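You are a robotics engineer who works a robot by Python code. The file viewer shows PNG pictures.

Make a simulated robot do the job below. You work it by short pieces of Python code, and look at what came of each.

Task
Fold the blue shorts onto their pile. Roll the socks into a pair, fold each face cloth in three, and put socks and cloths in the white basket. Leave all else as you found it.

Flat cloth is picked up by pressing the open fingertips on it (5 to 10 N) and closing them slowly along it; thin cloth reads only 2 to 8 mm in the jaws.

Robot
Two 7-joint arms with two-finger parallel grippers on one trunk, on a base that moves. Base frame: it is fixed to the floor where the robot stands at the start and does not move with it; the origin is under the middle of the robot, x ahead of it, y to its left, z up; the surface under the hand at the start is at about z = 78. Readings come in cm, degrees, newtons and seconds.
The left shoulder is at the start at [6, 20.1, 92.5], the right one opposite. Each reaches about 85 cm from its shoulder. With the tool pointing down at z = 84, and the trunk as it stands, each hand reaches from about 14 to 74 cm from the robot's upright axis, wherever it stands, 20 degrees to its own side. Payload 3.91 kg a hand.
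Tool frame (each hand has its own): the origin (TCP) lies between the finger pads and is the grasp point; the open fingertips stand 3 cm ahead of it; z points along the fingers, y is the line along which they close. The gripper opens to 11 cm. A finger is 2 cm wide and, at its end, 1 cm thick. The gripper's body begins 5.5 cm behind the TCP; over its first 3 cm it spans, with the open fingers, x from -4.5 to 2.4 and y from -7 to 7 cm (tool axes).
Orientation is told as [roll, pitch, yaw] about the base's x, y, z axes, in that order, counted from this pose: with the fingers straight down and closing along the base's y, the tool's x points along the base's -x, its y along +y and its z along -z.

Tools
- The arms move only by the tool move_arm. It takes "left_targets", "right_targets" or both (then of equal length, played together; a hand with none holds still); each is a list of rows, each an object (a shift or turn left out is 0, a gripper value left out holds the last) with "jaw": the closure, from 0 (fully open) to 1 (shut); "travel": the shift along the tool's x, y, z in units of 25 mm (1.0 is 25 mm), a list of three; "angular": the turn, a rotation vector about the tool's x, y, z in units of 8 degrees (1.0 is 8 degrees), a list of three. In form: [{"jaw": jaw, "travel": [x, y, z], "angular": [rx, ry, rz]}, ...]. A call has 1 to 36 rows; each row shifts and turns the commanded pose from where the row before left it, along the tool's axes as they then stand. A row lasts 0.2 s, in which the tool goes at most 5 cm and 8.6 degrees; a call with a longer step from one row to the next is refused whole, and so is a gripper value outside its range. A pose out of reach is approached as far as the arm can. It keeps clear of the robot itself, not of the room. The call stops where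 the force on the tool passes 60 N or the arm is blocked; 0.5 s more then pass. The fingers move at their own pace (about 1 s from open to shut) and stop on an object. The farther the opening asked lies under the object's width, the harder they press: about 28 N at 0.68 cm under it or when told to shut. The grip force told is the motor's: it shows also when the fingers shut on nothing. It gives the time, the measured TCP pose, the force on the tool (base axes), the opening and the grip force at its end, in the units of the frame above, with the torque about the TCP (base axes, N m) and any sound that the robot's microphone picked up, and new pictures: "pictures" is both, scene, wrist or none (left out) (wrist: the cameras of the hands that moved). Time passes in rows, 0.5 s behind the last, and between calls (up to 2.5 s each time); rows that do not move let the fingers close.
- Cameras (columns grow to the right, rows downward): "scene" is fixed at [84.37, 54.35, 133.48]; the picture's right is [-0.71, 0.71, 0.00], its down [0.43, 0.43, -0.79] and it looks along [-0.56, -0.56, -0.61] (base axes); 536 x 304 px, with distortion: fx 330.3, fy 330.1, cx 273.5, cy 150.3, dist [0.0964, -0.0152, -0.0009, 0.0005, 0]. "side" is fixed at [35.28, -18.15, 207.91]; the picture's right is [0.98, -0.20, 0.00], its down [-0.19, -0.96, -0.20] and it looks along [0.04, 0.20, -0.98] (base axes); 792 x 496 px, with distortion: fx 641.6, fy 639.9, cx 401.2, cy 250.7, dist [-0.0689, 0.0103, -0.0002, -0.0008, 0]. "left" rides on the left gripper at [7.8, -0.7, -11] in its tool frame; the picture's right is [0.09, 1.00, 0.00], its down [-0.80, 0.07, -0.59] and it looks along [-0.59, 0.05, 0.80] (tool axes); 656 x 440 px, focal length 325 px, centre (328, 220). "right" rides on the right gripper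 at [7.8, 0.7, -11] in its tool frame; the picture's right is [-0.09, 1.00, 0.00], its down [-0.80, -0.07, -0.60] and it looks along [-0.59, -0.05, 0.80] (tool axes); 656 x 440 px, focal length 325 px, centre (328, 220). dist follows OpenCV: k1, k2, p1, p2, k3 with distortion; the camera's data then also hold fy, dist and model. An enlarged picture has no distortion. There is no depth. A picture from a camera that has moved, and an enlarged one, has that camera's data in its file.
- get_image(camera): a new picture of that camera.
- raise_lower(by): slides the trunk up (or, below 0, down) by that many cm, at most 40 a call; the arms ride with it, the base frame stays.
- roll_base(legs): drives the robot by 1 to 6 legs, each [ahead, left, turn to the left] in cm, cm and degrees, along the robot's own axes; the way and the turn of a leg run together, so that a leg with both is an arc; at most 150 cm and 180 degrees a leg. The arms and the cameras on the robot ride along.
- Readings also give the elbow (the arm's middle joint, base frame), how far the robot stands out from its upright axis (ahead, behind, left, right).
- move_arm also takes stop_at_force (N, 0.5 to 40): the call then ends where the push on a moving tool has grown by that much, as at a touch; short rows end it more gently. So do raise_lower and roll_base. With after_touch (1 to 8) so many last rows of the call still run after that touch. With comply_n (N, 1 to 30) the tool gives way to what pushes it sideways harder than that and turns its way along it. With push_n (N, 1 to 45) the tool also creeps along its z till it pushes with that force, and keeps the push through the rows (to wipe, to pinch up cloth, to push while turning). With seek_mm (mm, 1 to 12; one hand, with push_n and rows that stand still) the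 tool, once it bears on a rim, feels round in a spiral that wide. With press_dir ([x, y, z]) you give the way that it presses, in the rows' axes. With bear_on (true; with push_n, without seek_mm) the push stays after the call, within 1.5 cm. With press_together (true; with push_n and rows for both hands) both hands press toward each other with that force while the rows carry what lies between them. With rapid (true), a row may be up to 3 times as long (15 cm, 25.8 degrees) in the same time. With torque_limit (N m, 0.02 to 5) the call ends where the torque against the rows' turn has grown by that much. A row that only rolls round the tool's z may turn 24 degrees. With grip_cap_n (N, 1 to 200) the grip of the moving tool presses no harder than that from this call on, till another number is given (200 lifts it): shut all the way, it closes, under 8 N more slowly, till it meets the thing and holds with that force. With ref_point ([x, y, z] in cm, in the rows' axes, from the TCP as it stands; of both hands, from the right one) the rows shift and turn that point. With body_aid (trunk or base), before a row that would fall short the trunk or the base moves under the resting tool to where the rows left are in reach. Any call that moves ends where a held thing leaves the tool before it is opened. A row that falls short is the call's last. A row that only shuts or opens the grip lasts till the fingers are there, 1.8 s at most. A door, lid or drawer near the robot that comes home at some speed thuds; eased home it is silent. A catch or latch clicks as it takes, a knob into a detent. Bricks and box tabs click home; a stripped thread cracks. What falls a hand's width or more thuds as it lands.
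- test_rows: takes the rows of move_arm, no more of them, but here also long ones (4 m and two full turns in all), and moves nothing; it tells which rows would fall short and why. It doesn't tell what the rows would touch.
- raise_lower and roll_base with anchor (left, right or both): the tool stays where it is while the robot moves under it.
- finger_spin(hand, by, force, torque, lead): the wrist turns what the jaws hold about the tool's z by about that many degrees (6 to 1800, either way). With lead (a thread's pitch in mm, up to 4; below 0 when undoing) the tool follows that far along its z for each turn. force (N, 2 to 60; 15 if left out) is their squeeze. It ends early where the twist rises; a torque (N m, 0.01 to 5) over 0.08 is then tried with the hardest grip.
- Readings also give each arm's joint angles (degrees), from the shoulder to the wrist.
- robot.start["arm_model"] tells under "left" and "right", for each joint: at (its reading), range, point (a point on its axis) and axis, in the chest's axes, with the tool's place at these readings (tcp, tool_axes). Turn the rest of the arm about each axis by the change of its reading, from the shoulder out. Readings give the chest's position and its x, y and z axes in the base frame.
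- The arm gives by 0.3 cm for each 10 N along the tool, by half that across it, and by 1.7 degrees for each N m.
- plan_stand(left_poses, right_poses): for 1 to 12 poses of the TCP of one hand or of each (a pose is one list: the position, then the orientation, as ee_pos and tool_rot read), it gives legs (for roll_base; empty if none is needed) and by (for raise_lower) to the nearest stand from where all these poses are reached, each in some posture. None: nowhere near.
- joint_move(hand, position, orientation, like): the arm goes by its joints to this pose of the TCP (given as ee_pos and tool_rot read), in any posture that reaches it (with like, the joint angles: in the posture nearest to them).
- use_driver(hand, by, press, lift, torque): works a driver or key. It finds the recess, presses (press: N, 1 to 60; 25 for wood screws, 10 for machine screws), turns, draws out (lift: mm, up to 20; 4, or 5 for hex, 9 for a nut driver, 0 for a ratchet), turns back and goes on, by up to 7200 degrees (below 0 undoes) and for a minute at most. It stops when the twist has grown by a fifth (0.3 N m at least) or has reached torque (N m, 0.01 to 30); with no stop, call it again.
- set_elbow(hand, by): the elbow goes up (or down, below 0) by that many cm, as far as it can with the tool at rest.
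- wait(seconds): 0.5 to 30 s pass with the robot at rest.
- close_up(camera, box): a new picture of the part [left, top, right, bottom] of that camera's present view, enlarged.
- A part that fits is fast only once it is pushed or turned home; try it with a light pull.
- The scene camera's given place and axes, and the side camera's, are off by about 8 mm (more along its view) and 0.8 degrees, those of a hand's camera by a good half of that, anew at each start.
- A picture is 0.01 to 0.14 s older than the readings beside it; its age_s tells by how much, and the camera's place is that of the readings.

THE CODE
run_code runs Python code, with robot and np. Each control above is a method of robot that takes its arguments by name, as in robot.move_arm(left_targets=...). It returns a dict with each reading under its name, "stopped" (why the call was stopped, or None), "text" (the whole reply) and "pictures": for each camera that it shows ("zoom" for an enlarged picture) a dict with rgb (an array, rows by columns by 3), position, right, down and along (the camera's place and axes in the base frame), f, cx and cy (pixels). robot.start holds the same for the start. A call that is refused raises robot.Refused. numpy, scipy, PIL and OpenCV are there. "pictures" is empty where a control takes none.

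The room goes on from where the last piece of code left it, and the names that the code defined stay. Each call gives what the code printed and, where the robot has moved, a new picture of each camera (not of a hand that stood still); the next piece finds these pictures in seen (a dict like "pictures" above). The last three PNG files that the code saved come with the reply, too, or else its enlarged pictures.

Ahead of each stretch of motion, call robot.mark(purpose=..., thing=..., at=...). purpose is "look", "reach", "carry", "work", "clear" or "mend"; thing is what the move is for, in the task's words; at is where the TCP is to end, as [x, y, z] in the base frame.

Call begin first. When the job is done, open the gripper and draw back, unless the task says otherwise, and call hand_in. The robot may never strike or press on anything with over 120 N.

Request:
begin()

```text
The code runs in /workdir/runs/start0.
t: 0.0
left_ee_pos: [37.96, 29.8, 101.81]
left_tool_rot: [-0.1, 0.0, 0.0]
left_wrist_force: [0.0, 0.0, 0.0]
left_moment: [0.0, 0.0, 0.0]
left_width: 10.99
left_gripper_force: 0.1
left_joint angles: [-2.2, 1.2, 0.0, 93.2, -20.0, 86.5, 3.6]
left_elbow: [6.7, 31.7, 124.3]
right_ee_pos: [44.41, -3.68, 98.98]
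right_tool_rot: [0.0, 0.1, 0.0]
right_wrist_force: [0.0, 0.0, 0.0]
right_moment: [0.0, 0.0, 0.0]
right_width: 10.99
right_gripper_force: 0.1
right_joint angles: [-28.7, 28.3, 6.2, 80.5, -19.5, 83.5, 38.8]
right_elbow: [20.1, -23.1, 123.1]
trunk travel left (down, up): [-36.9, 22.1]
robot x, y, heading: [-0.3, 0.3, 0.0]
stands out: [50.0, 29.0, 38.0, 30.0]
chest position: [0.14, 0.05, 92.48]
chest axes: [[1.0, 0.0, -0.0015], [0.0, 1.0, -0.0006], [0.0015, 0.0006, 1.0]]
at 0 s; pictures: scene, right, left, side
```

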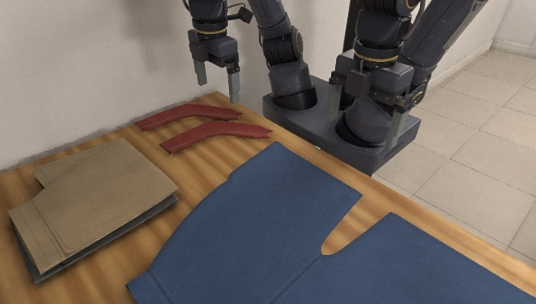

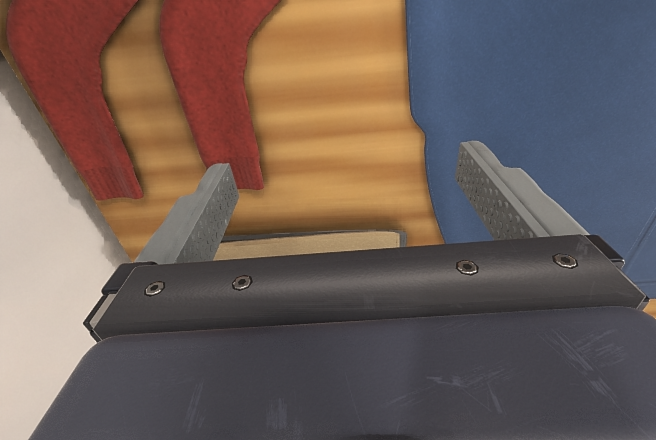

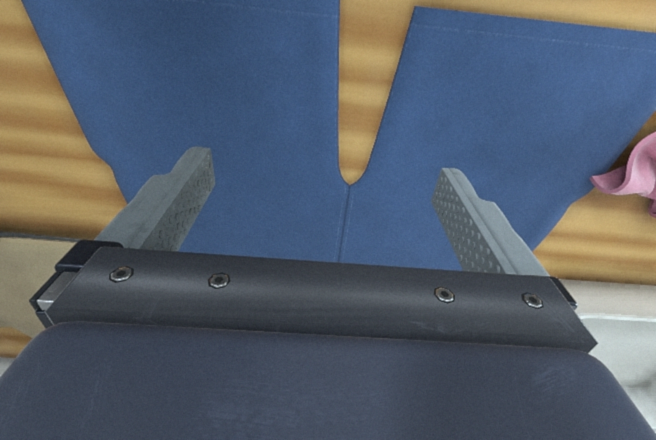

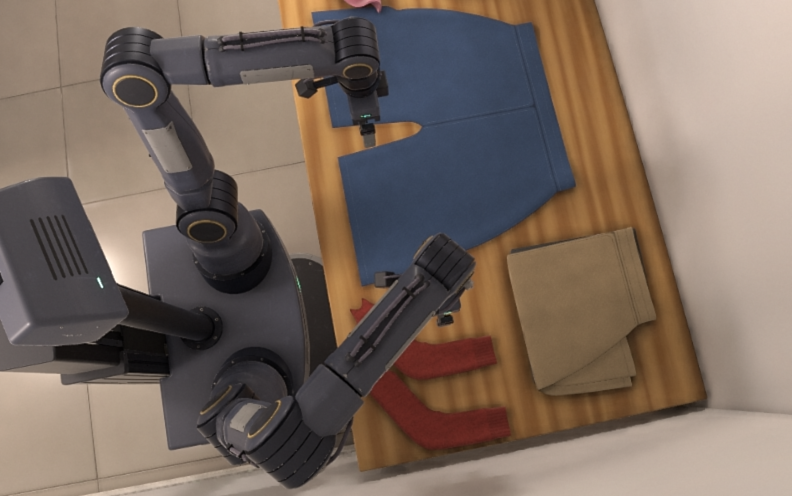

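```python
import cv2, os
from PIL import Image
print(robot.start.keys())
for k,v in robot.start['pictures'].items():
    print(k,{a:(b if a!='rgb' else b.shape) for a,b in v.items()})
print(robot.start['arm_model'])
print(robot.start['text'])
print([m for m in dir(robot) if not m.startswith('_')])
def save(im,name,s=1):
    a=im['rgb'] if isinstance(im,dict) else im
    if s!=1: a=cv2.resize(a,None,fx=s,fy=s,interpolation=cv2.INTER_CUBIC)
    Image.fromarray(a).save(name)
P=robot.start['pictures']
save(P['side'],'a.png',2);save(P['scene'],'b.png',3);save(P['left'],'c.png',2)
```

```text
dict_keys(['stopped', 'text', 't', 'left_ee_pos', 'left_tool_rot', 'left_wrist_force', 'left_moment', 'left_width', 'left_gripper_force', 'left_joint angles', 'left_elbow', 'right_ee_pos', 'right_tool_rot', 'right_wrist_force', 'right_moment', 'right_width', 'right_gripper_force', 'right_joint angles', 'right_elbow', 'trunk travel left (down, up)', 'robot x, y, heading', 'stands out', 'chest position', 'chest axes', 'pictures', 'arm_model'])
scene {'position': array([ 84.37,  54.35, 133.48]), 'right': array([-0.7061,  0.7081,  0.    ]), 'down': array([ 0.432 ,  0.4308, -0.7923]), 'along': array([-0.5611, -0.5594, -0.6101]), 'f': 330.3, 'cx': 273.5, 'cy': 150.3, 'fy': 330.1, 'dist': array([ 0.0964, -0.0152, -0.0009,  0.0005,  0.    ]), 'model': 'radial', 'age_s': 0.023, 'rgb': (304, 536, 3)}
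right {'position': array([ 36.66,  -2.89, 110.01]), 'right': array([ 0.0879,  0.9962, -0.0012]), 'down': array([ 0.8017, -0.07  ,  0.5936]), 'along': array([ 0.5912, -0.0532, -0.8049]), 'f': 324.8, 'cx': 328.0, 'cy': 220.0, 'age_s': 0.037, 'rgb': (440, 656, 3)}
left {'position': array([ 30.16,  29.15, 112.75]), 'right': array([-0.0892,  0.9961, -0.0024]), 'down': array([0.8008, 0.0731, 0.5945]), 'along': array([ 0.5924,  0.0511, -0.8041]), 'f': 324.8, 'cx': 328.0, 'cy': 220.0, 'age_s': 0.028, 'rgb': (440, 656, 3)}
side {'position': array([ 35.28, -18.15, 207.91]), 'right': array([ 0.9803, -0.1973,  0.    ]), 'down': array([-0.1933, -0.9604, -0.2007]), 'along': array([ 0.0396,  0.1968, -0.9797]), 'f': 641.6, 'cx': 401.2, 'cy': 250.7, 'fy': 639.9, 'dist': array([-0.0689,  0.0103, -0.0002, -0.0008,  0.    ]), 'model': 'radial', 'age_s': 0.037, 'rgb': (496, 792, 3)}
{'left': {'at': [-2.22, 1.16, -0.04, 93.24, -19.99, 86.5, 3.59], 'range': [[-129.0, 129.0], [-84.0, 118.0], [-147.0, 147.0], [2.0, 152.0], [-164.0, 164.0], [-115.0, 115.0], [-172.0, 172.0]], 'point': [[5.88, 14.58, -15.08], [5.86, 20.09, 0.04], [6.05, 23.55, 9.57], [6.5, 31.63, 31.8], [16.45, 31.01, 31.23], [37.59, 29.7, 30.01], [37.61, 29.69, 23.01]], 'axis': [[-0.0014, 0.3424, 0.9396], [0.0393, 0.9389, -0.342], [-0.0188, -0.3415, -0.9397], [0.0385, 0.9389, -0.342], [-0.9964, 0.0619, 0.0576], [0.0619, 0.9981, -0.0007], [-0.0035, 0.001, 1.0]], 'slides': [False, False, False, False, False, False, False], 'tcp': [37.66, 29.68, 9.51], 'tool_axes': [[-1.0, -0.0008, -0.0035], [-0.0008, 1.0, -0.001], [0.0035, -0.001, -1.0]]}, 'right': {'at': [-28.66, 28.31, 6.2, 80.48, -19.52, 83.5, 38.76], 'range': [[-129.0, 129.0], [-84.0, 118.0], [-147.0, 147.0], [2.0, 152.0], [-164.0, 164.0], [-115.0, 115.0], [-172.0, 172.0]], 'point':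 [[5.88, -14.67, -15.1], [5.86, -20.19, 0.02], [10.07, -21.09, 9.2], [19.88, -23.19, 30.63], [27.62, -16.99, 29.52], [44.07, -3.8, 27.15], [44.08, -3.8, 20.15]], 'axis': [[0.0014, 0.3435, -0.9392], [-0.4801, 0.8241, 0.3006], [0.4147, -0.0888, 0.9056], [-0.5608, 0.7588, 0.3312], [0.7753, 0.6217, -0.1114], [-0.6256, 0.7801, -0.001], [0.002, 0.0004, -1.0]], 'slides': [False, False, False, False, False, False, False], 'tcp': [44.11, -3.79, 6.65], 'tool_axes': [[-1.0, 0.0005, -0.002], [0.0005, 1.0, 0.0004], [0.002, 0.0004, -1.0]]}}
t: 0.0
left_ee_pos: [37.96, 29.8, 101.81]
left_tool_rot: [-0.1, 0.0, 0.0]
left_wrist_force: [0.0, 0.0, 0.0]
left_moment: [0.0, 0.0, 0.0]
left_width: 10.99
left_gripper_force: 0.1
left_joint angles: [-2.2, 1.2, 0.0, 93.2, -20.0, 86.5, 3.6]
left_elbow: [6.7, 31.7, 124.3]
right_ee_pos: [44.41, -3.68, 98.98]
right_tool_rot: [0.0, 0.1, 0.0]
right_wrist_force: [0.0, 0.0, 0.0]
right_moment: [0.0, 0.0, 0.0]
right_width: 10.99
right_gripper_force: 0.1
right_joint angles: [-28.7, 28.3, 6.2, 80.5, -19.5, 83.5, 38.8]
right_elbow: [20.1, -23.1, 123.1]
trunk travel left (down, up): [-36.9, 22.1]
robot x, y, heading: [-0.3, 0.3, 0.0]
stands out: [50.0, 29.0, 38.0, 30.0]
chest position: [0.14, 0.05, 92.48]
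chest axes: [[1.0, 0.0, -0.0015], [0.0, 1.0, -0.0006], [0.0015, 0.0006, 1.0]]
['Refused', 'start']
at 0 s; pictures: a.png, b.png, c.png
```

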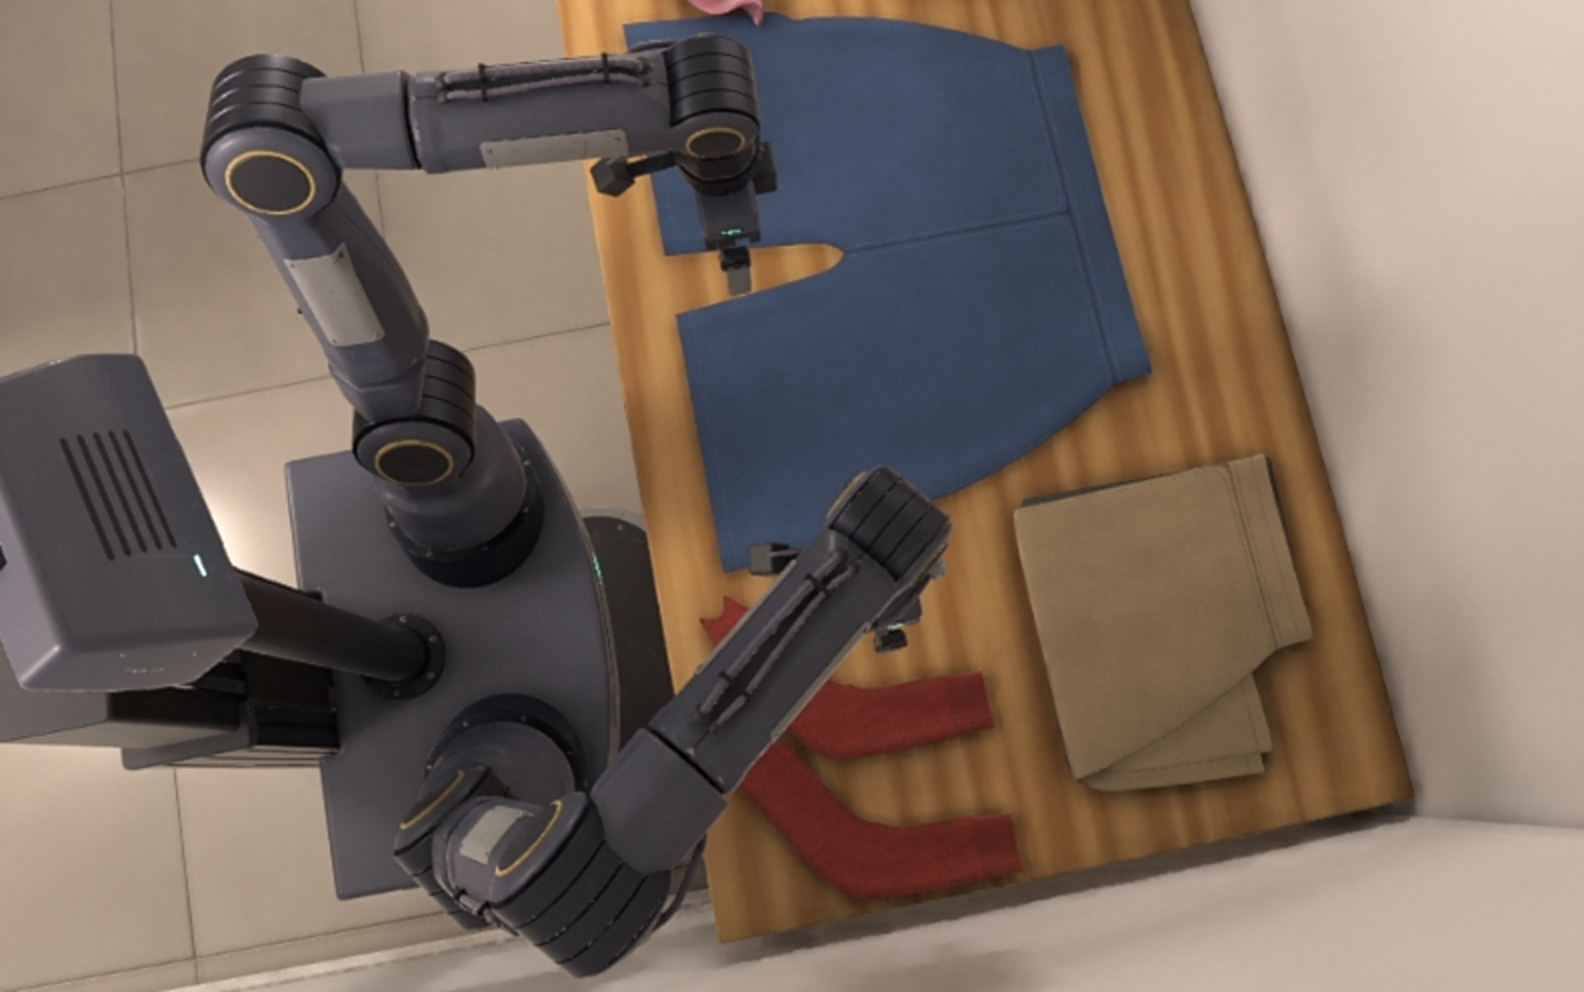

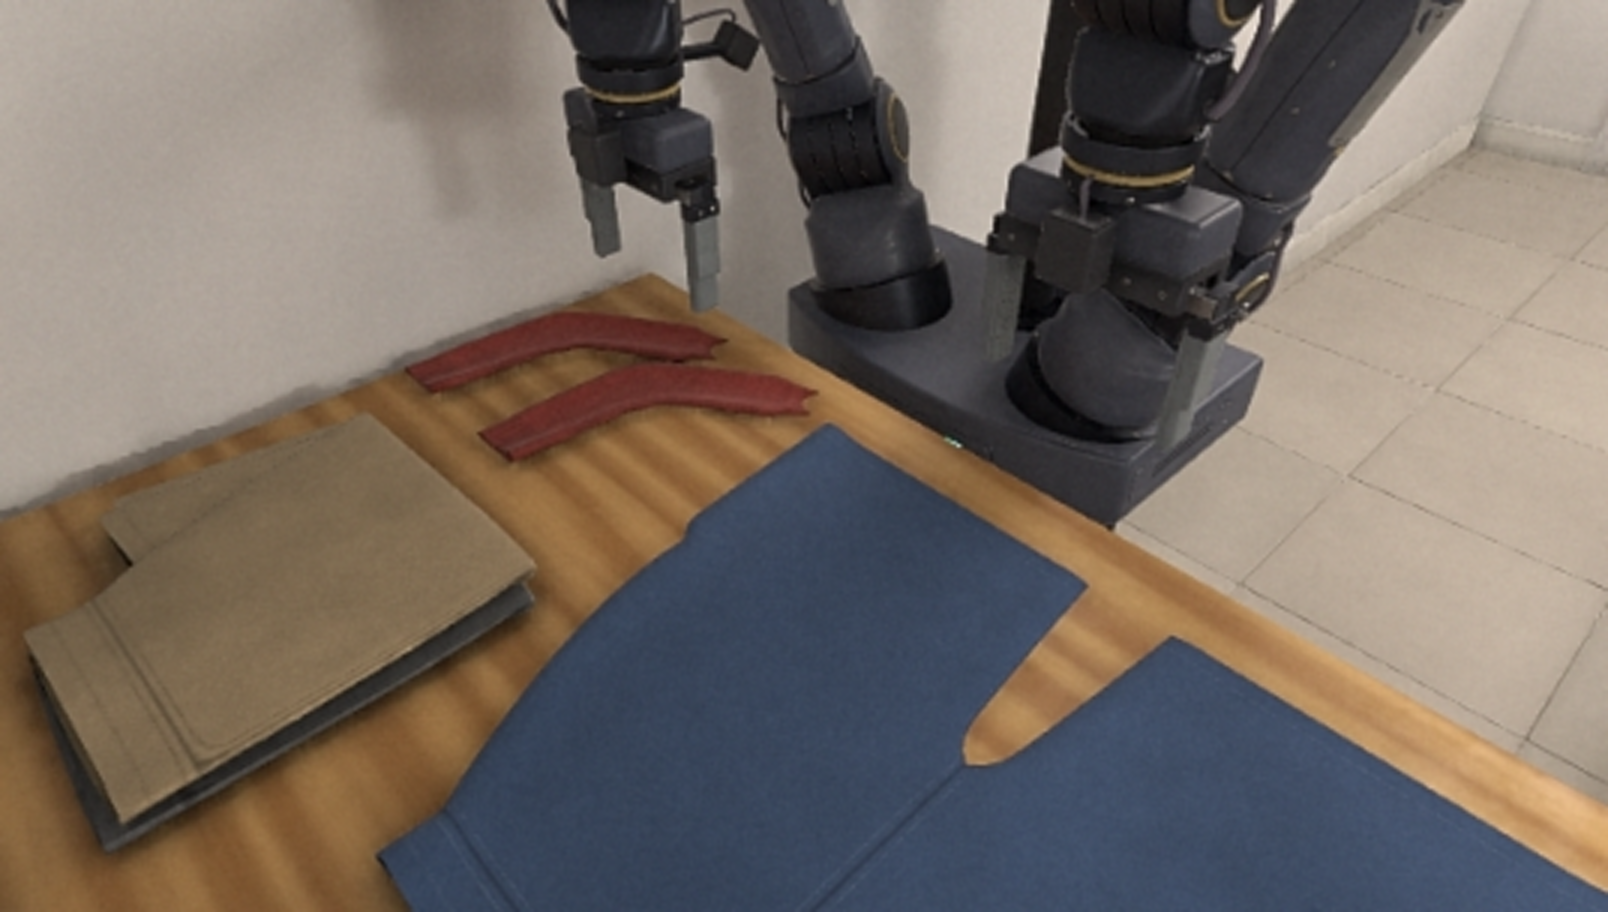

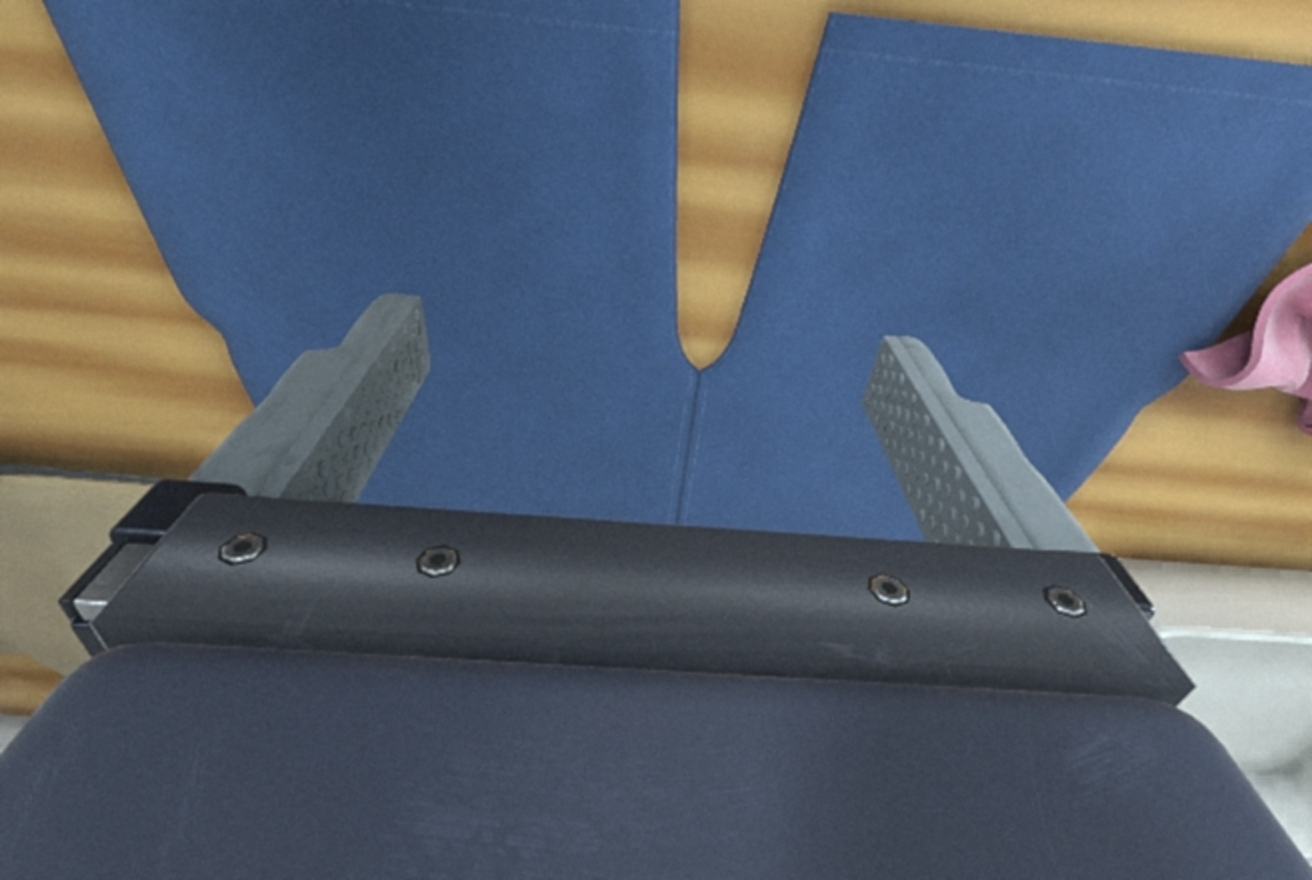

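```python
def Rcam(c): return np.array([c['right'],c['down'],c['along']],float)
def Kof(c): return np.array([[c['f'],0,c['cx']],[0,c.get('fy',c['f']),c['cy']],[0,0,1.]])
def proj(c,pts):
    pts=np.atleast_2d(np.array(pts,float)); q=(pts-np.array(c['position']))@Rcam(c).T
    x=q[:,0]/q[:,2]; y=q[:,1]/q[:,2]
    d=c.get('dist')
    if d is not None:
        k1,k2,p1,p2,k3=d; r2=x*x+y*y; r2=np.minimum(r2,2.5); f=1+k1*r2+k2*r2**2+k3*r2**3
        x,y=x*f+2*p1*x*y+p2*(r2+2*x*x), y*f+p1*(r2+2*y*y)+2*p2*x*y
    u=c['f']*x+c['cx']; v=c.get('fy',c['f'])*y+c['cy']
    u[q[:,2]<=0]=-1e4
    return np.stack([u,v],1)
def ray(c,u,v):
    d=c.get('dist')
    p=cv2.undistortPoints(np.array([[[u,v]]],float),Kof(c),np.array(d,float) if d is not None else None)[0,0]
    r=Rcam(c).T@np.array([p[0],p[1],1]); return r/np.linalg.norm(r)
def px(c,u,v,z=78.):
    r=ray(c,u,v); o=np.array(c['position']); return np.round(o+r*(z-o[2])/r[2],2)
def tri(*obs):
    A=np.zeros((3,3));b=np.zeros(3)
    for c,u,v in obs:
        r=ray(c,u,v);M=np.eye(3)-np.outer(r,r);A+=M;b+=M@np.array(c['position'])
    p=np.linalg.solve(A,b)
    return np.round(p,2),[round(float(np.linalg.norm(np.cross(p-np.array(c['position']),ray(c,u,v)))),2) for c,u,v in obs]
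def top(c,x0,x1,y0,y1,z=78.,s=10,grid=5):
    # picture up = +x, left = +y
    W=int((y1-y0)*s);H=int((x1-x0)*s)
    yy=y1-(np.arange(W)+.5)/s; xx=x1-(np.arange(H)+.5)/s
    Y,X=np.meshgrid(yy,xx)
    uv=proj(c,np.stack([X.ravel(),Y.ravel(),np.full(X.size,z)],1)).astype(np.float32)
    im=cv2.remap(c['rgb'],uv[:,0].reshape(H,W),uv[:,1].reshape(H,W),cv2.INTER_CUBIC)
    im=np.ascontiguousarray(im)
    if grid:
        ov=im.copy()
        for x in np.arange(np.ceil(x0/grid)*grid,x1,grid):
            r=int((x1-x)*s); cv2.line(ov,(0,r),(W,r),(255,255,255),1)
        for y in np.arange(np.ceil(y0/grid)*grid,y1,grid):
            q=int((y1-y)*s); cv2.line(ov,(q,0),(q,H),(255,255,255),1)
        im=cv2.addWeighted(ov,.3,im,.7,0)
        for x in np.arange(np.ceil(x0/grid)*grid,x1,grid):
            cv2.putText(im,'%g'%x,(2,int((x1-x)*s)-2),0,.45,(255,255,0),1)
        for y in np.arange(np.ceil(y0/grid)*grid,y1,grid):
            cv2.putText(im,'%g'%y,(int((y1-y)*s)+2,12),0,.45,(0,255,255),1)
    return im
save(top(P['side'],15,100,-45,70,s=11),'a.png')
save(top(P['scene'],15,100,-45,70,s=11),'b.png')
save(top(P['left'],15,100,-10,105,s=11),'c.png')
print(tri((P['side'],422,127),(P['scene'],323,255),(P['left'],350,185)))
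print(tri((P['side'],338.5,157.5),(P['scene'],362,195)))
print(tri((P['side'],332.5,127),(P['scene'],391,212),(P['left'],415,7)))
print(tri((P['side'],507.5,254.5),(P['scene'],179,190),(P['right'],400,233)))
print(tri((P['side'],495.5,363),(P['scene'],159.5,144.5),(P['right'],208,187)))
```

```text
(array([50.21, 33.71, 78.08]), [0.14, 0.06, 0.15])
(array([31.45, 30.33, 78.57]), [0.0, 0.0])
(array([31.37, 37.28, 78.42]), [0.19, 0.2, 0.37])
(array([61.15,  2.54, 81.19]), [0.27, 0.7, 0.94])
(array([ 54.35, -18.36,  79.07]), [0.02, 0.75, 0.73])
at 0 s; pictures: a.png, b.png, c.png
```

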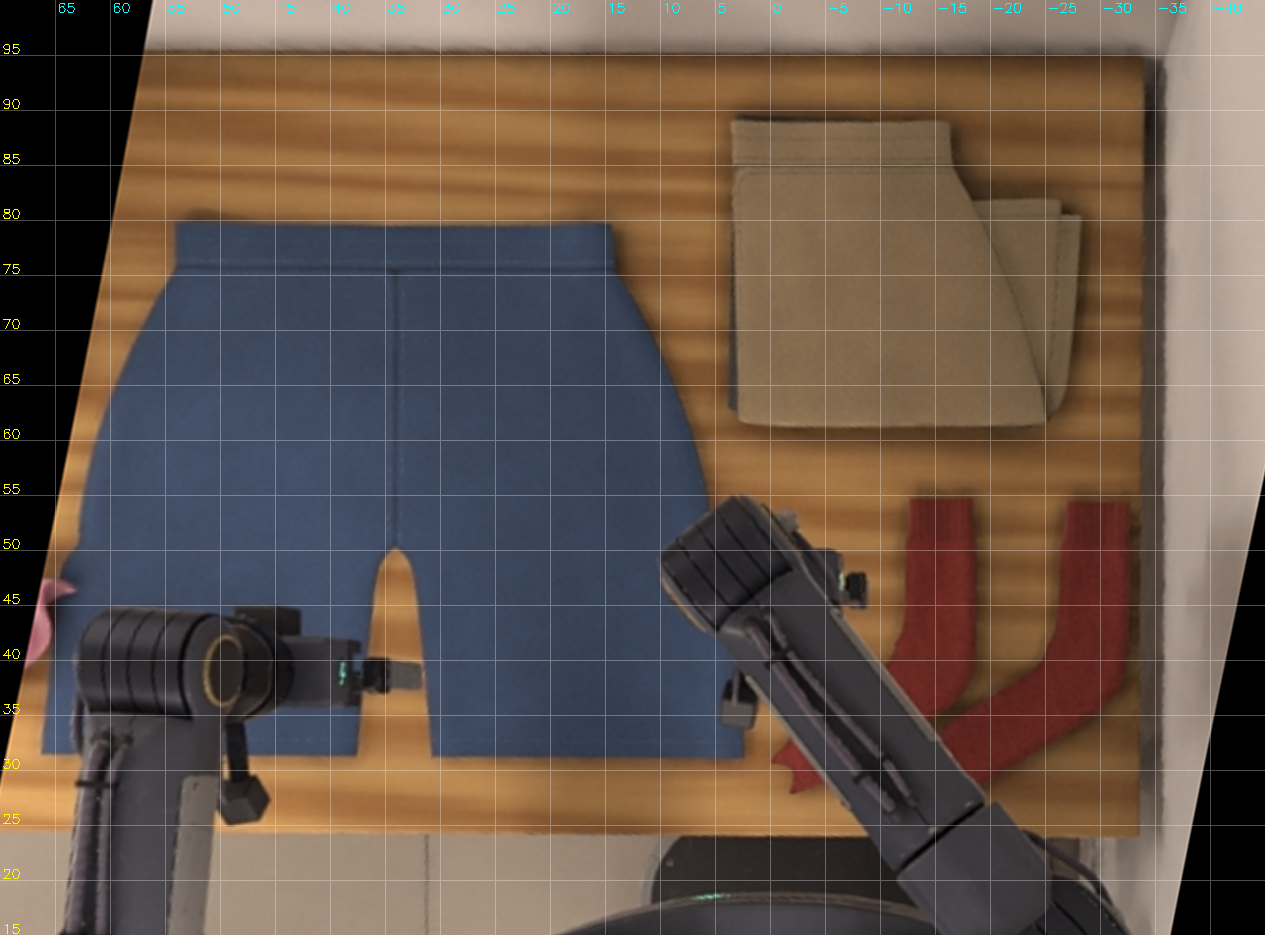

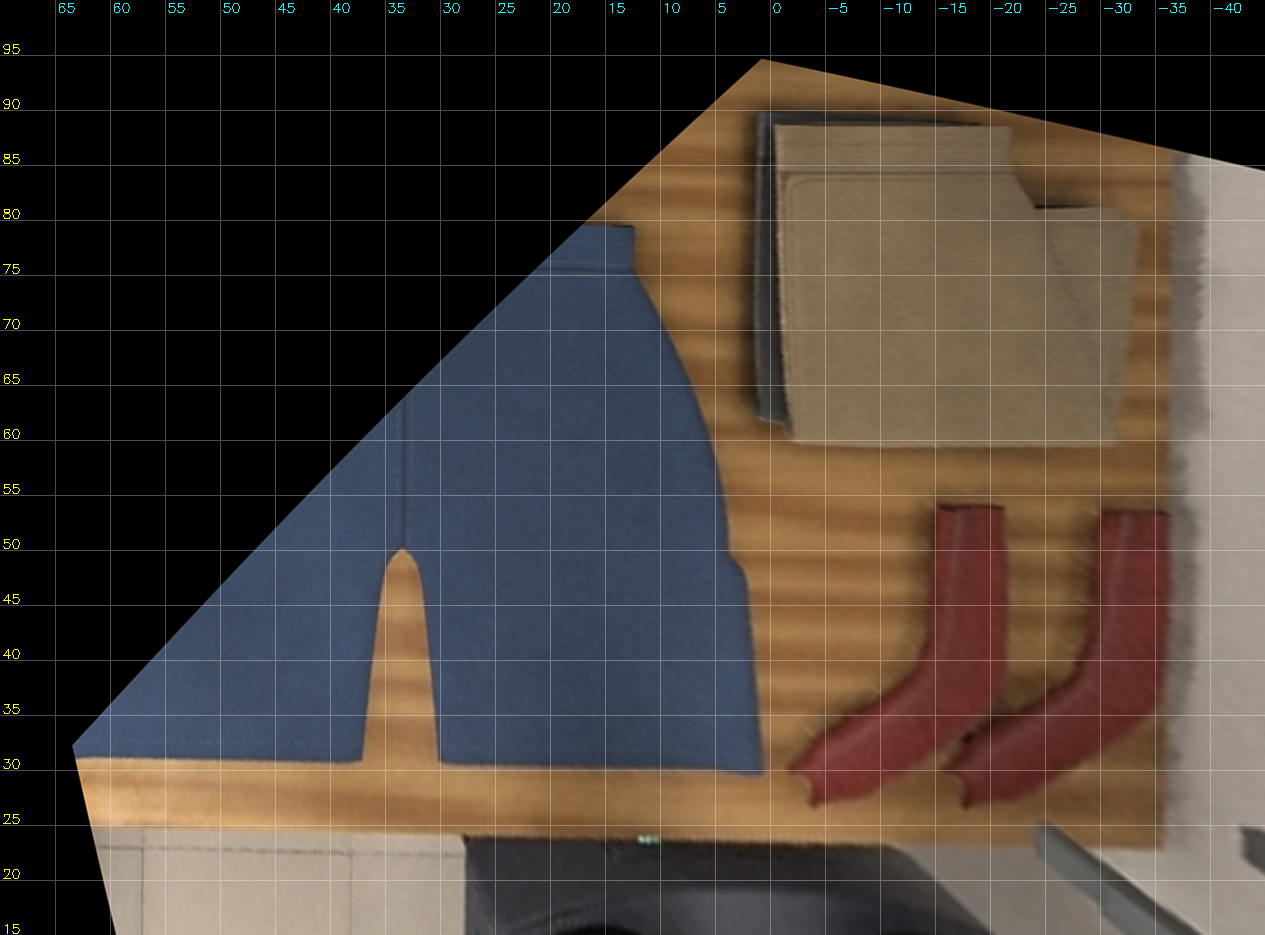

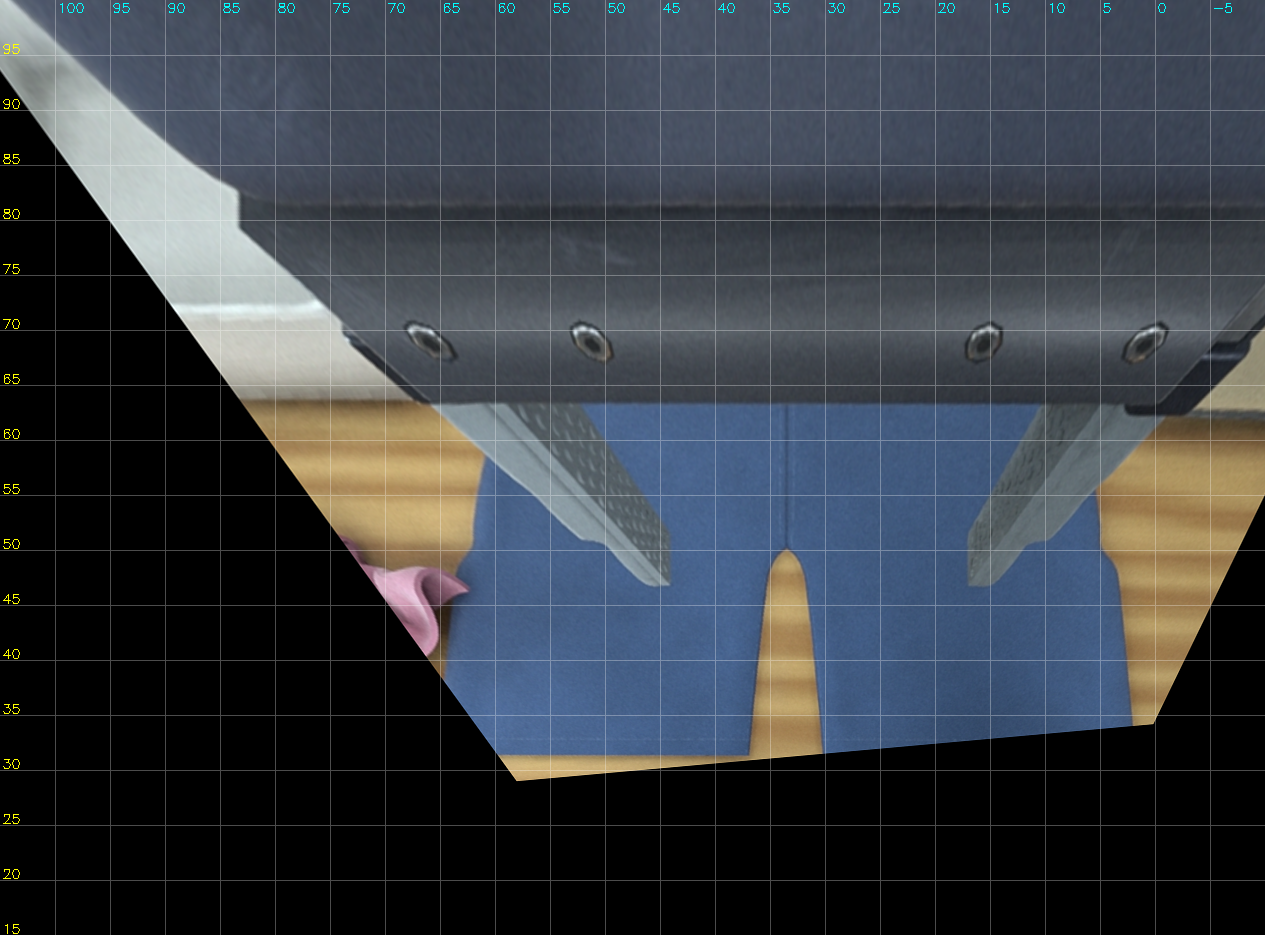

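```python
r=robot.close_up(camera='side',box=[490,210,690,410]); print(r['text']); z1=r['pictures']['zoom']
r=robot.close_up(camera='scene',box=[0,125,190,295]); z2=r['pictures']['zoom']
r=robot.close_up(camera='scene',box=[125,85,285,165]); z3=r['pictures']['zoom']
print(z1['rgb'].shape,z2['rgb'].shape,z3['rgb'].shape)
save(z1,'a.png',1.5);save(z2,'b.png',2);save(z3,'c.png',2)
```

```text
2.44 times; it has an f, cx and cy of its own
(498, 792, 3) (306, 536, 3) (306, 536, 3)
at 0 s; pictures: a.png, b.png, c.png
```

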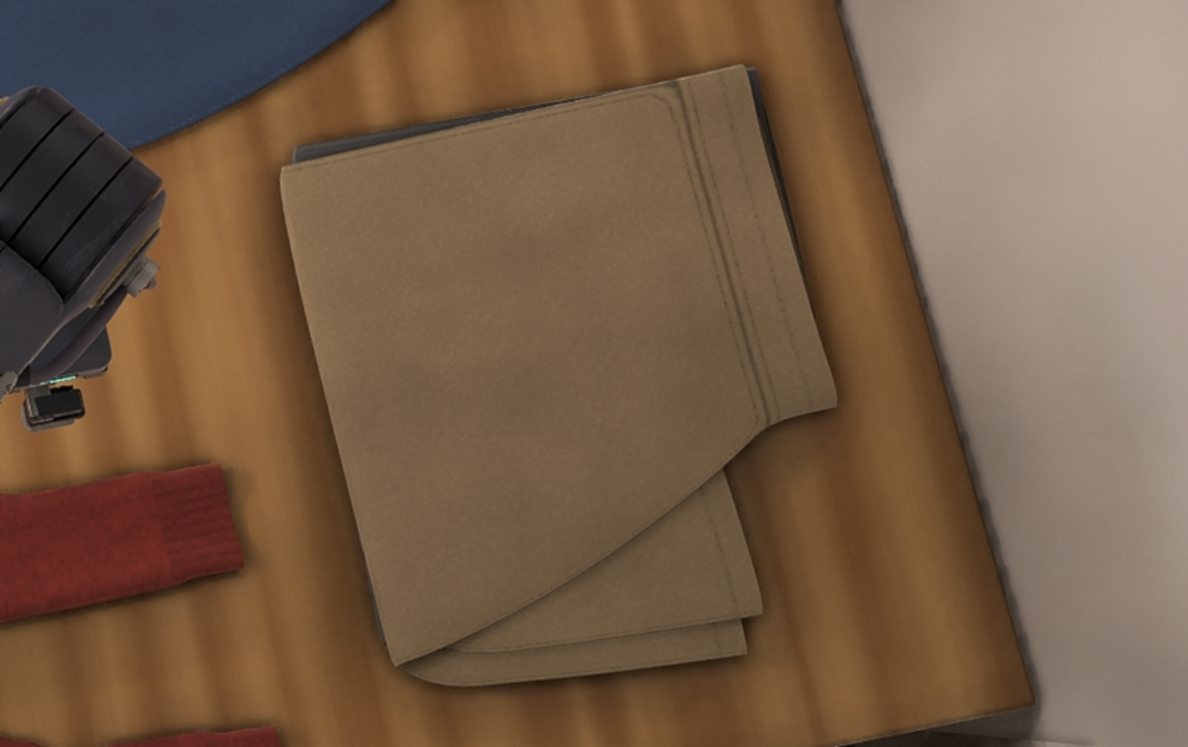

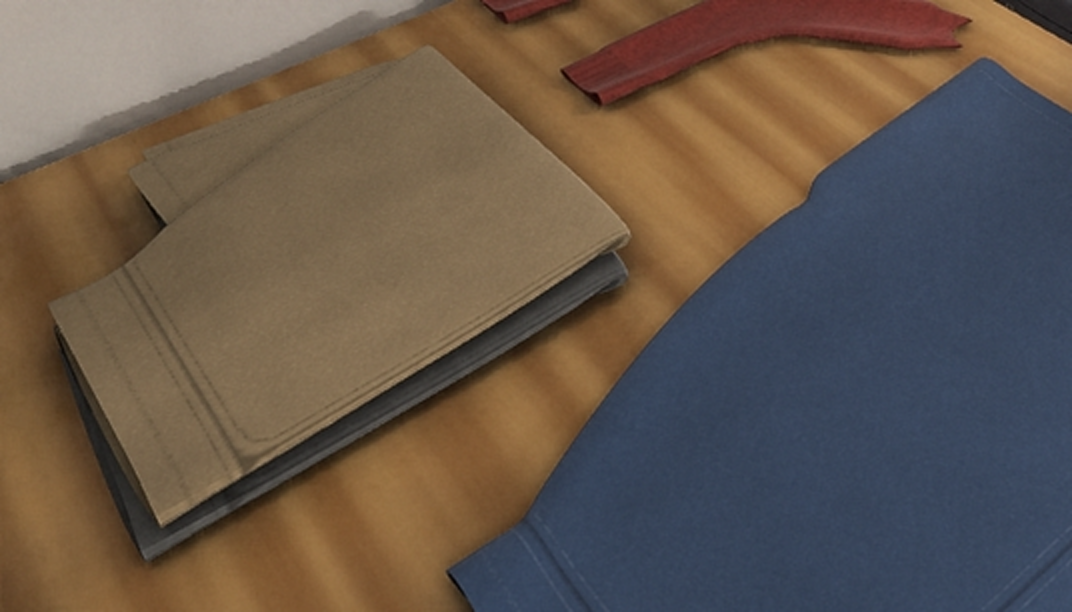

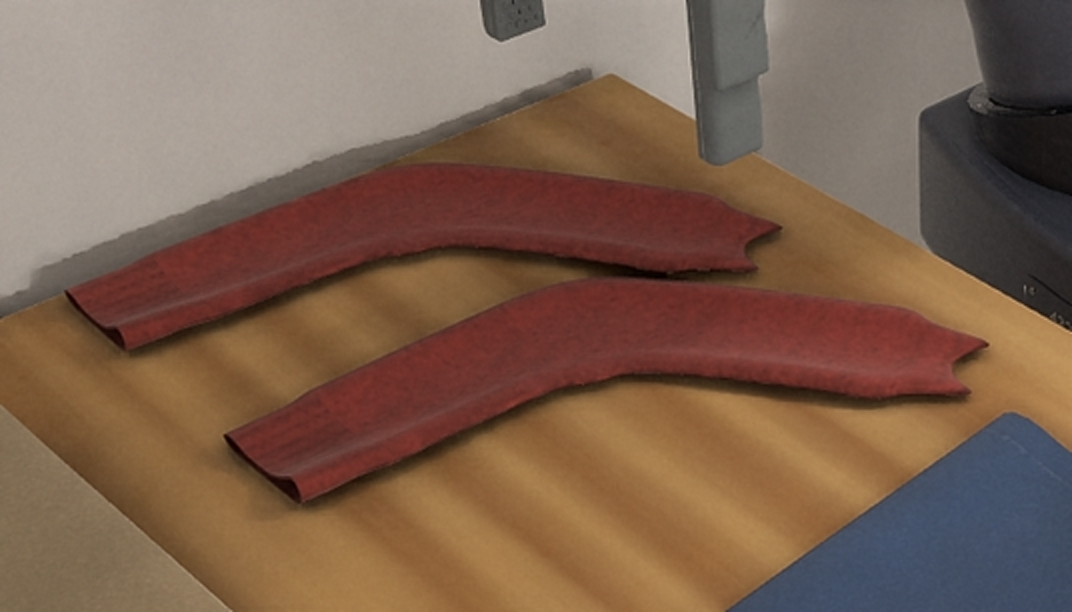

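```python
r=robot.close_up(camera='side',box=[220,200,420,400]); z1=r['pictures']['zoom']
r=robot.close_up(camera='left',box=[526,90,656,240]); z2=r['pictures']['zoom']
r=robot.close_up(camera='scene',box=[240,40,536,260]); z3=r['pictures']['zoom']
def br(im,g=0.6): return (255*(im['rgb']/255.)**g).astype(np.uint8)
save(br(z1),'a.png',1.5);save(z2,'b.png',1.5);save(br(z3),'c.png',2)
print('chest corner',tri((P['side'],261,210),(P['scene'],377,155)))
print('chest led',tri((P['side'],298,283),(P['scene'],318,147)))
for z in (0,10,20,30,40): print(z,px(P['side'],322,266,z),px(P['side'],300,256,z),px(P['side'],335,345,z))
print(robot.plan_stand(left_poses=[[33,63,80,0,0,0],[33,5,80,0,0,0]],right_poses=[[77,52,80,0,0,0],[77,16,80,0,0,0]]))
print(robot.plan_stand(right_poses=[[85,-20,108,0,0,0],[62,-20,84,0,0,0]],left_poses=[[85,0,108,0,0,0],[62,0,84,0,0,0]]))
```

```text
chest corner (array([12.84, 23.25, 75.84]), [0.29, 0.29])
chest led (array([17.57,  6.68, 72.36]), [0.24, 0.24])
0 [17.09 23.7   0.  ] [10.53 28.46 -0.  ] [16.68 -2.63  0.  ]
10 [17.97 21.69 10.  ] [11.72 26.22 10.  ] [17.58 -3.37 10.  ]
20 [18.84 19.68 20.  ] [12.91 23.97 20.  ] [18.47 -4.12 20.  ]
30 [19.71 17.66 30.  ] [14.1  21.73 30.  ] [19.37 -4.87 30.  ]
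40 [20.59 15.65 40.  ] [15.29 19.49 40.  ] [20.26 -5.61 40.  ]
{'stopped': None, 'text': 'legs: [[15.0, 22.5, 0.0], [0.0, 0.0, 60.0]]\nby: -20.0', 'legs': [[15.0, 22.5, 0.0], [0.0, 0.0, 60.0]], 'by': -20.0, 'pictures': {}}
{'stopped': None, 'text': 'legs: [[30.0, 7.5, 0.0], [0.0, 0.0, -15.0]]\nby: 20.0', 'legs': [[30.0, 7.5, 0.0], [0.0, 0.0, -15.0]], 'by': 20.0, 'pictures': {}}
at 0 s; pictures: scene, side, a.png, b.png, c.png
```

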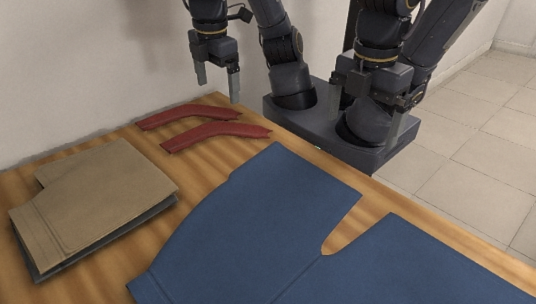

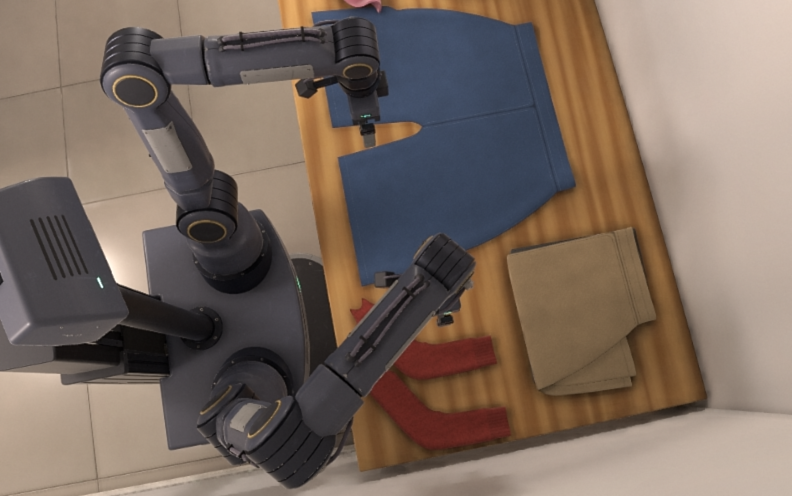

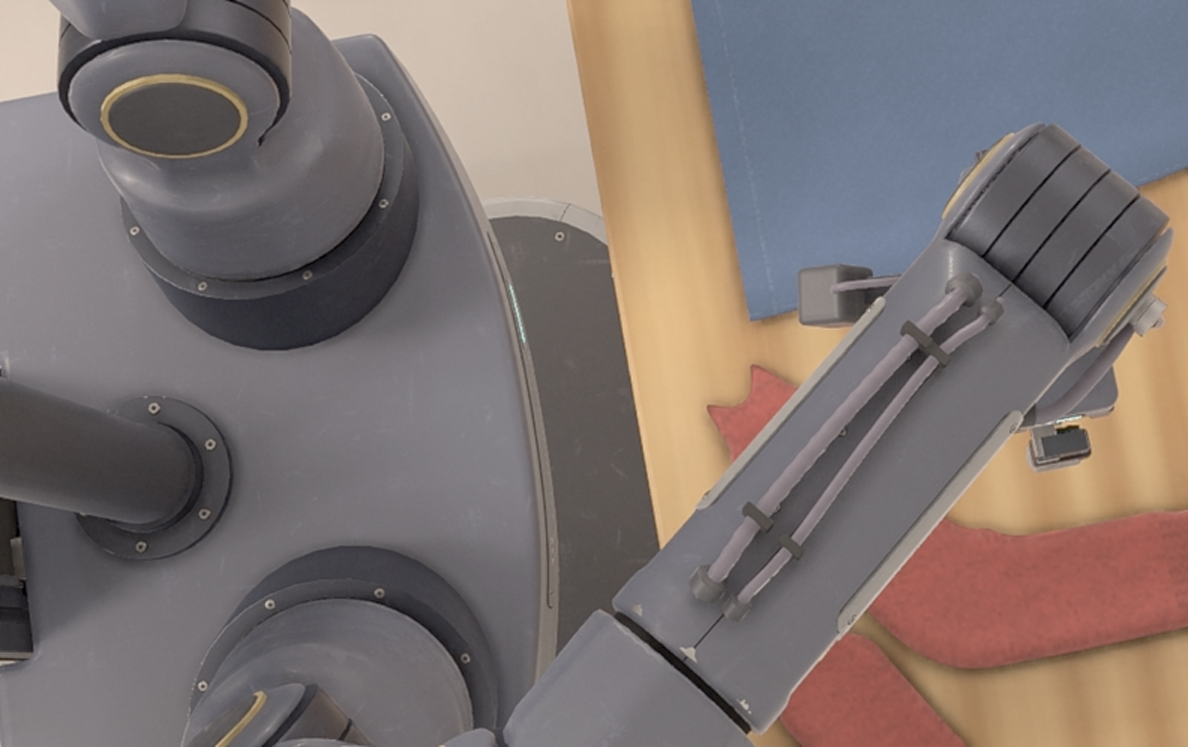

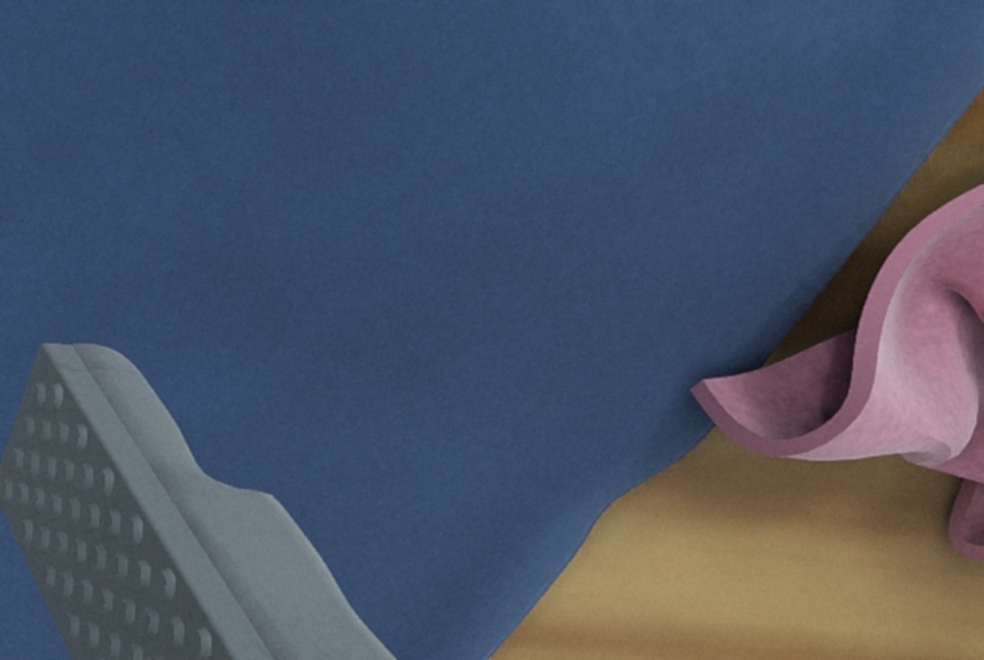

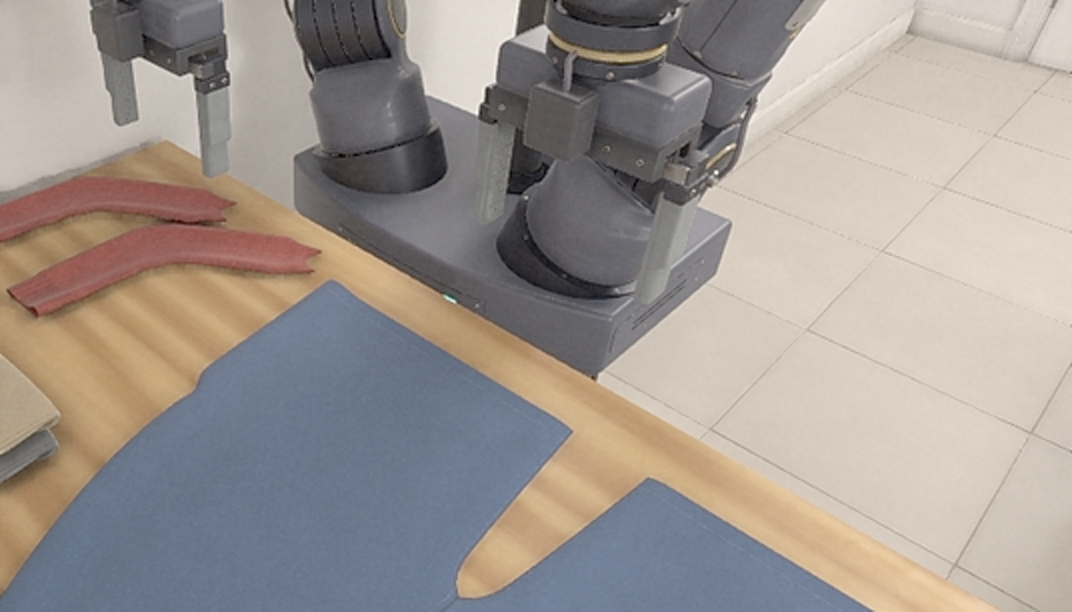

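```python
from scipy.spatial.transform import Rotation as Rot, Slerp
R0=np.diag([-1.,1,-1])
def Rrpy(r): return Rot.from_euler('xyz',r,degrees=True).as_matrix()@R0
def rpy(R): return Rot.from_matrix(R@R0.T).as_euler('xyz',degrees=True)
def rv(ax,deg): ax=np.array(ax,float); return Rot.from_rotvec(ax/np.linalg.norm(ax)*np.radians(deg)).as_matrix()
def ori(yaw=0,tilt=0,roll=0):
    # yaw about z; tilt>0: fingers swing towards the heading 'yaw' (about the closing axis); roll about world x afterwards
    return rv([1,0,0],roll)@rv([0,0,1],yaw)@rv([0,1,0],-tilt)@R0
S=dict(robot.start)
def upd(r):
    global S
    for k,v in r.items():
        if k not in('pictures','text'): S[k]=v
    return r
def cur(h): return np.array(S[h+'_ee_pos'],float),Rrpy(S[h+'_tool_rot'])
def rows_from(p,R,poses):
    rows=[]
    for q in poses:
        p2,R2=np.array(q[0],float),q[1]
        row={'travel':list(map(float,R.T@(p2-p)/2.5)),'angular':list(map(float,np.degrees(Rot.from_matrix(R.T@R2).as_rotvec())/8))}
        if len(q)>2 and q[2] is not None: row['jaw']=float(q[2])
        rows.append(row); p,R=p2,R2
    return rows
def lin(p,R,p2,R2,n):
    sl=Slerp([0,1],Rot.from_matrix([R,R2]))
    return [(np.array(p)+(np.array(p2)-np.array(p))*t,sl(t).as_matrix()) for t in np.arange(1,n+1)/n]
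def toV(pose,base,dz=0):
    # world pose as it would be seen from the present stand if the base stood at 'base' with trunk dz higher
    b0=S['robot x, y, heading']; Rr=rv([0,0,1],b0[2]-base[2]) if abs(b0[2]-base[2])>1e-9 else np.eye(3)
    p=np.array(pose[0],float)-np.array([base[0],base[1],dz])
    return (Rr@p+np.array([b0[0],b0[1],0]),Rr@pose[1])
def test(L=None,Rr=None,base=None,dz=0,n0=8):
    kw={}
    for h,ps in(('left',L),('right',Rr)):
        if ps is None: continue
        ps=[toV(q,base,dz) if base is not None else q for q in ps]
        p,R=cur(h); ps=lin(p,R,ps[0][0],ps[0][1],n0)+ps[1:]
        kw[h+'_targets']=rows_from(p,R,ps)
    return robot.test_rows(**kw)
print(np.round(ori(0,30),2))
r=test([([77,52,81],ori(-30,35))],[([34,63,81],ori(90,0))],base=[3,72,0],dz=0); print(r)
r=test([([34,63,81],ori(-90,20))],[([77,52,81],ori(10,30))],base=[3,55,0],dz=0); print(r)
save(top(P['side'],-60,30,-45,130,z=0,s=6,grid=10),'a.png')
```

```text
[[-0.87  0.    0.5 ]
 [ 0.    1.    0.  ]
 [-0.5   0.   -0.87]]
{'stopped': None, 'text': 'left hand would fall short: row 8 (row 8: joint 4 at its end (1 is at the shoulder); short by 2.9 cm and 2.0 degrees; no clear posture reaches the last pose from here; it does with the base 10.0 cm ahead and 0.0 to the left and the trunk moved by 15.0; it does with the tool turned by [-15.0, -26.0, 0.0] degrees about the base axes; with body_aid the robot looks for a place from which the rows are in reach)', 'left hand would fall short': 'row 8 (row 8: joint 4 at its end (1 is at the shoulder); short by 2.9 cm and 2.0 degrees; no clear posture reaches the last pose from here; it does with the base 10.0 cm ahead and 0.0 to the left and the trunk moved by 15.0; it does with the tool turned by [-15.0, -26.0, 0.0] degrees about the base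 axes; with body_aid the robot looks for a place from which the rows are in reach)', 'pictures': {}}
{'stopped': None, 'text': 'every row is in reach', 'every row is in reach': '', 'pictures': {}}
at 0 s; pictures: scene, side, a.png
```

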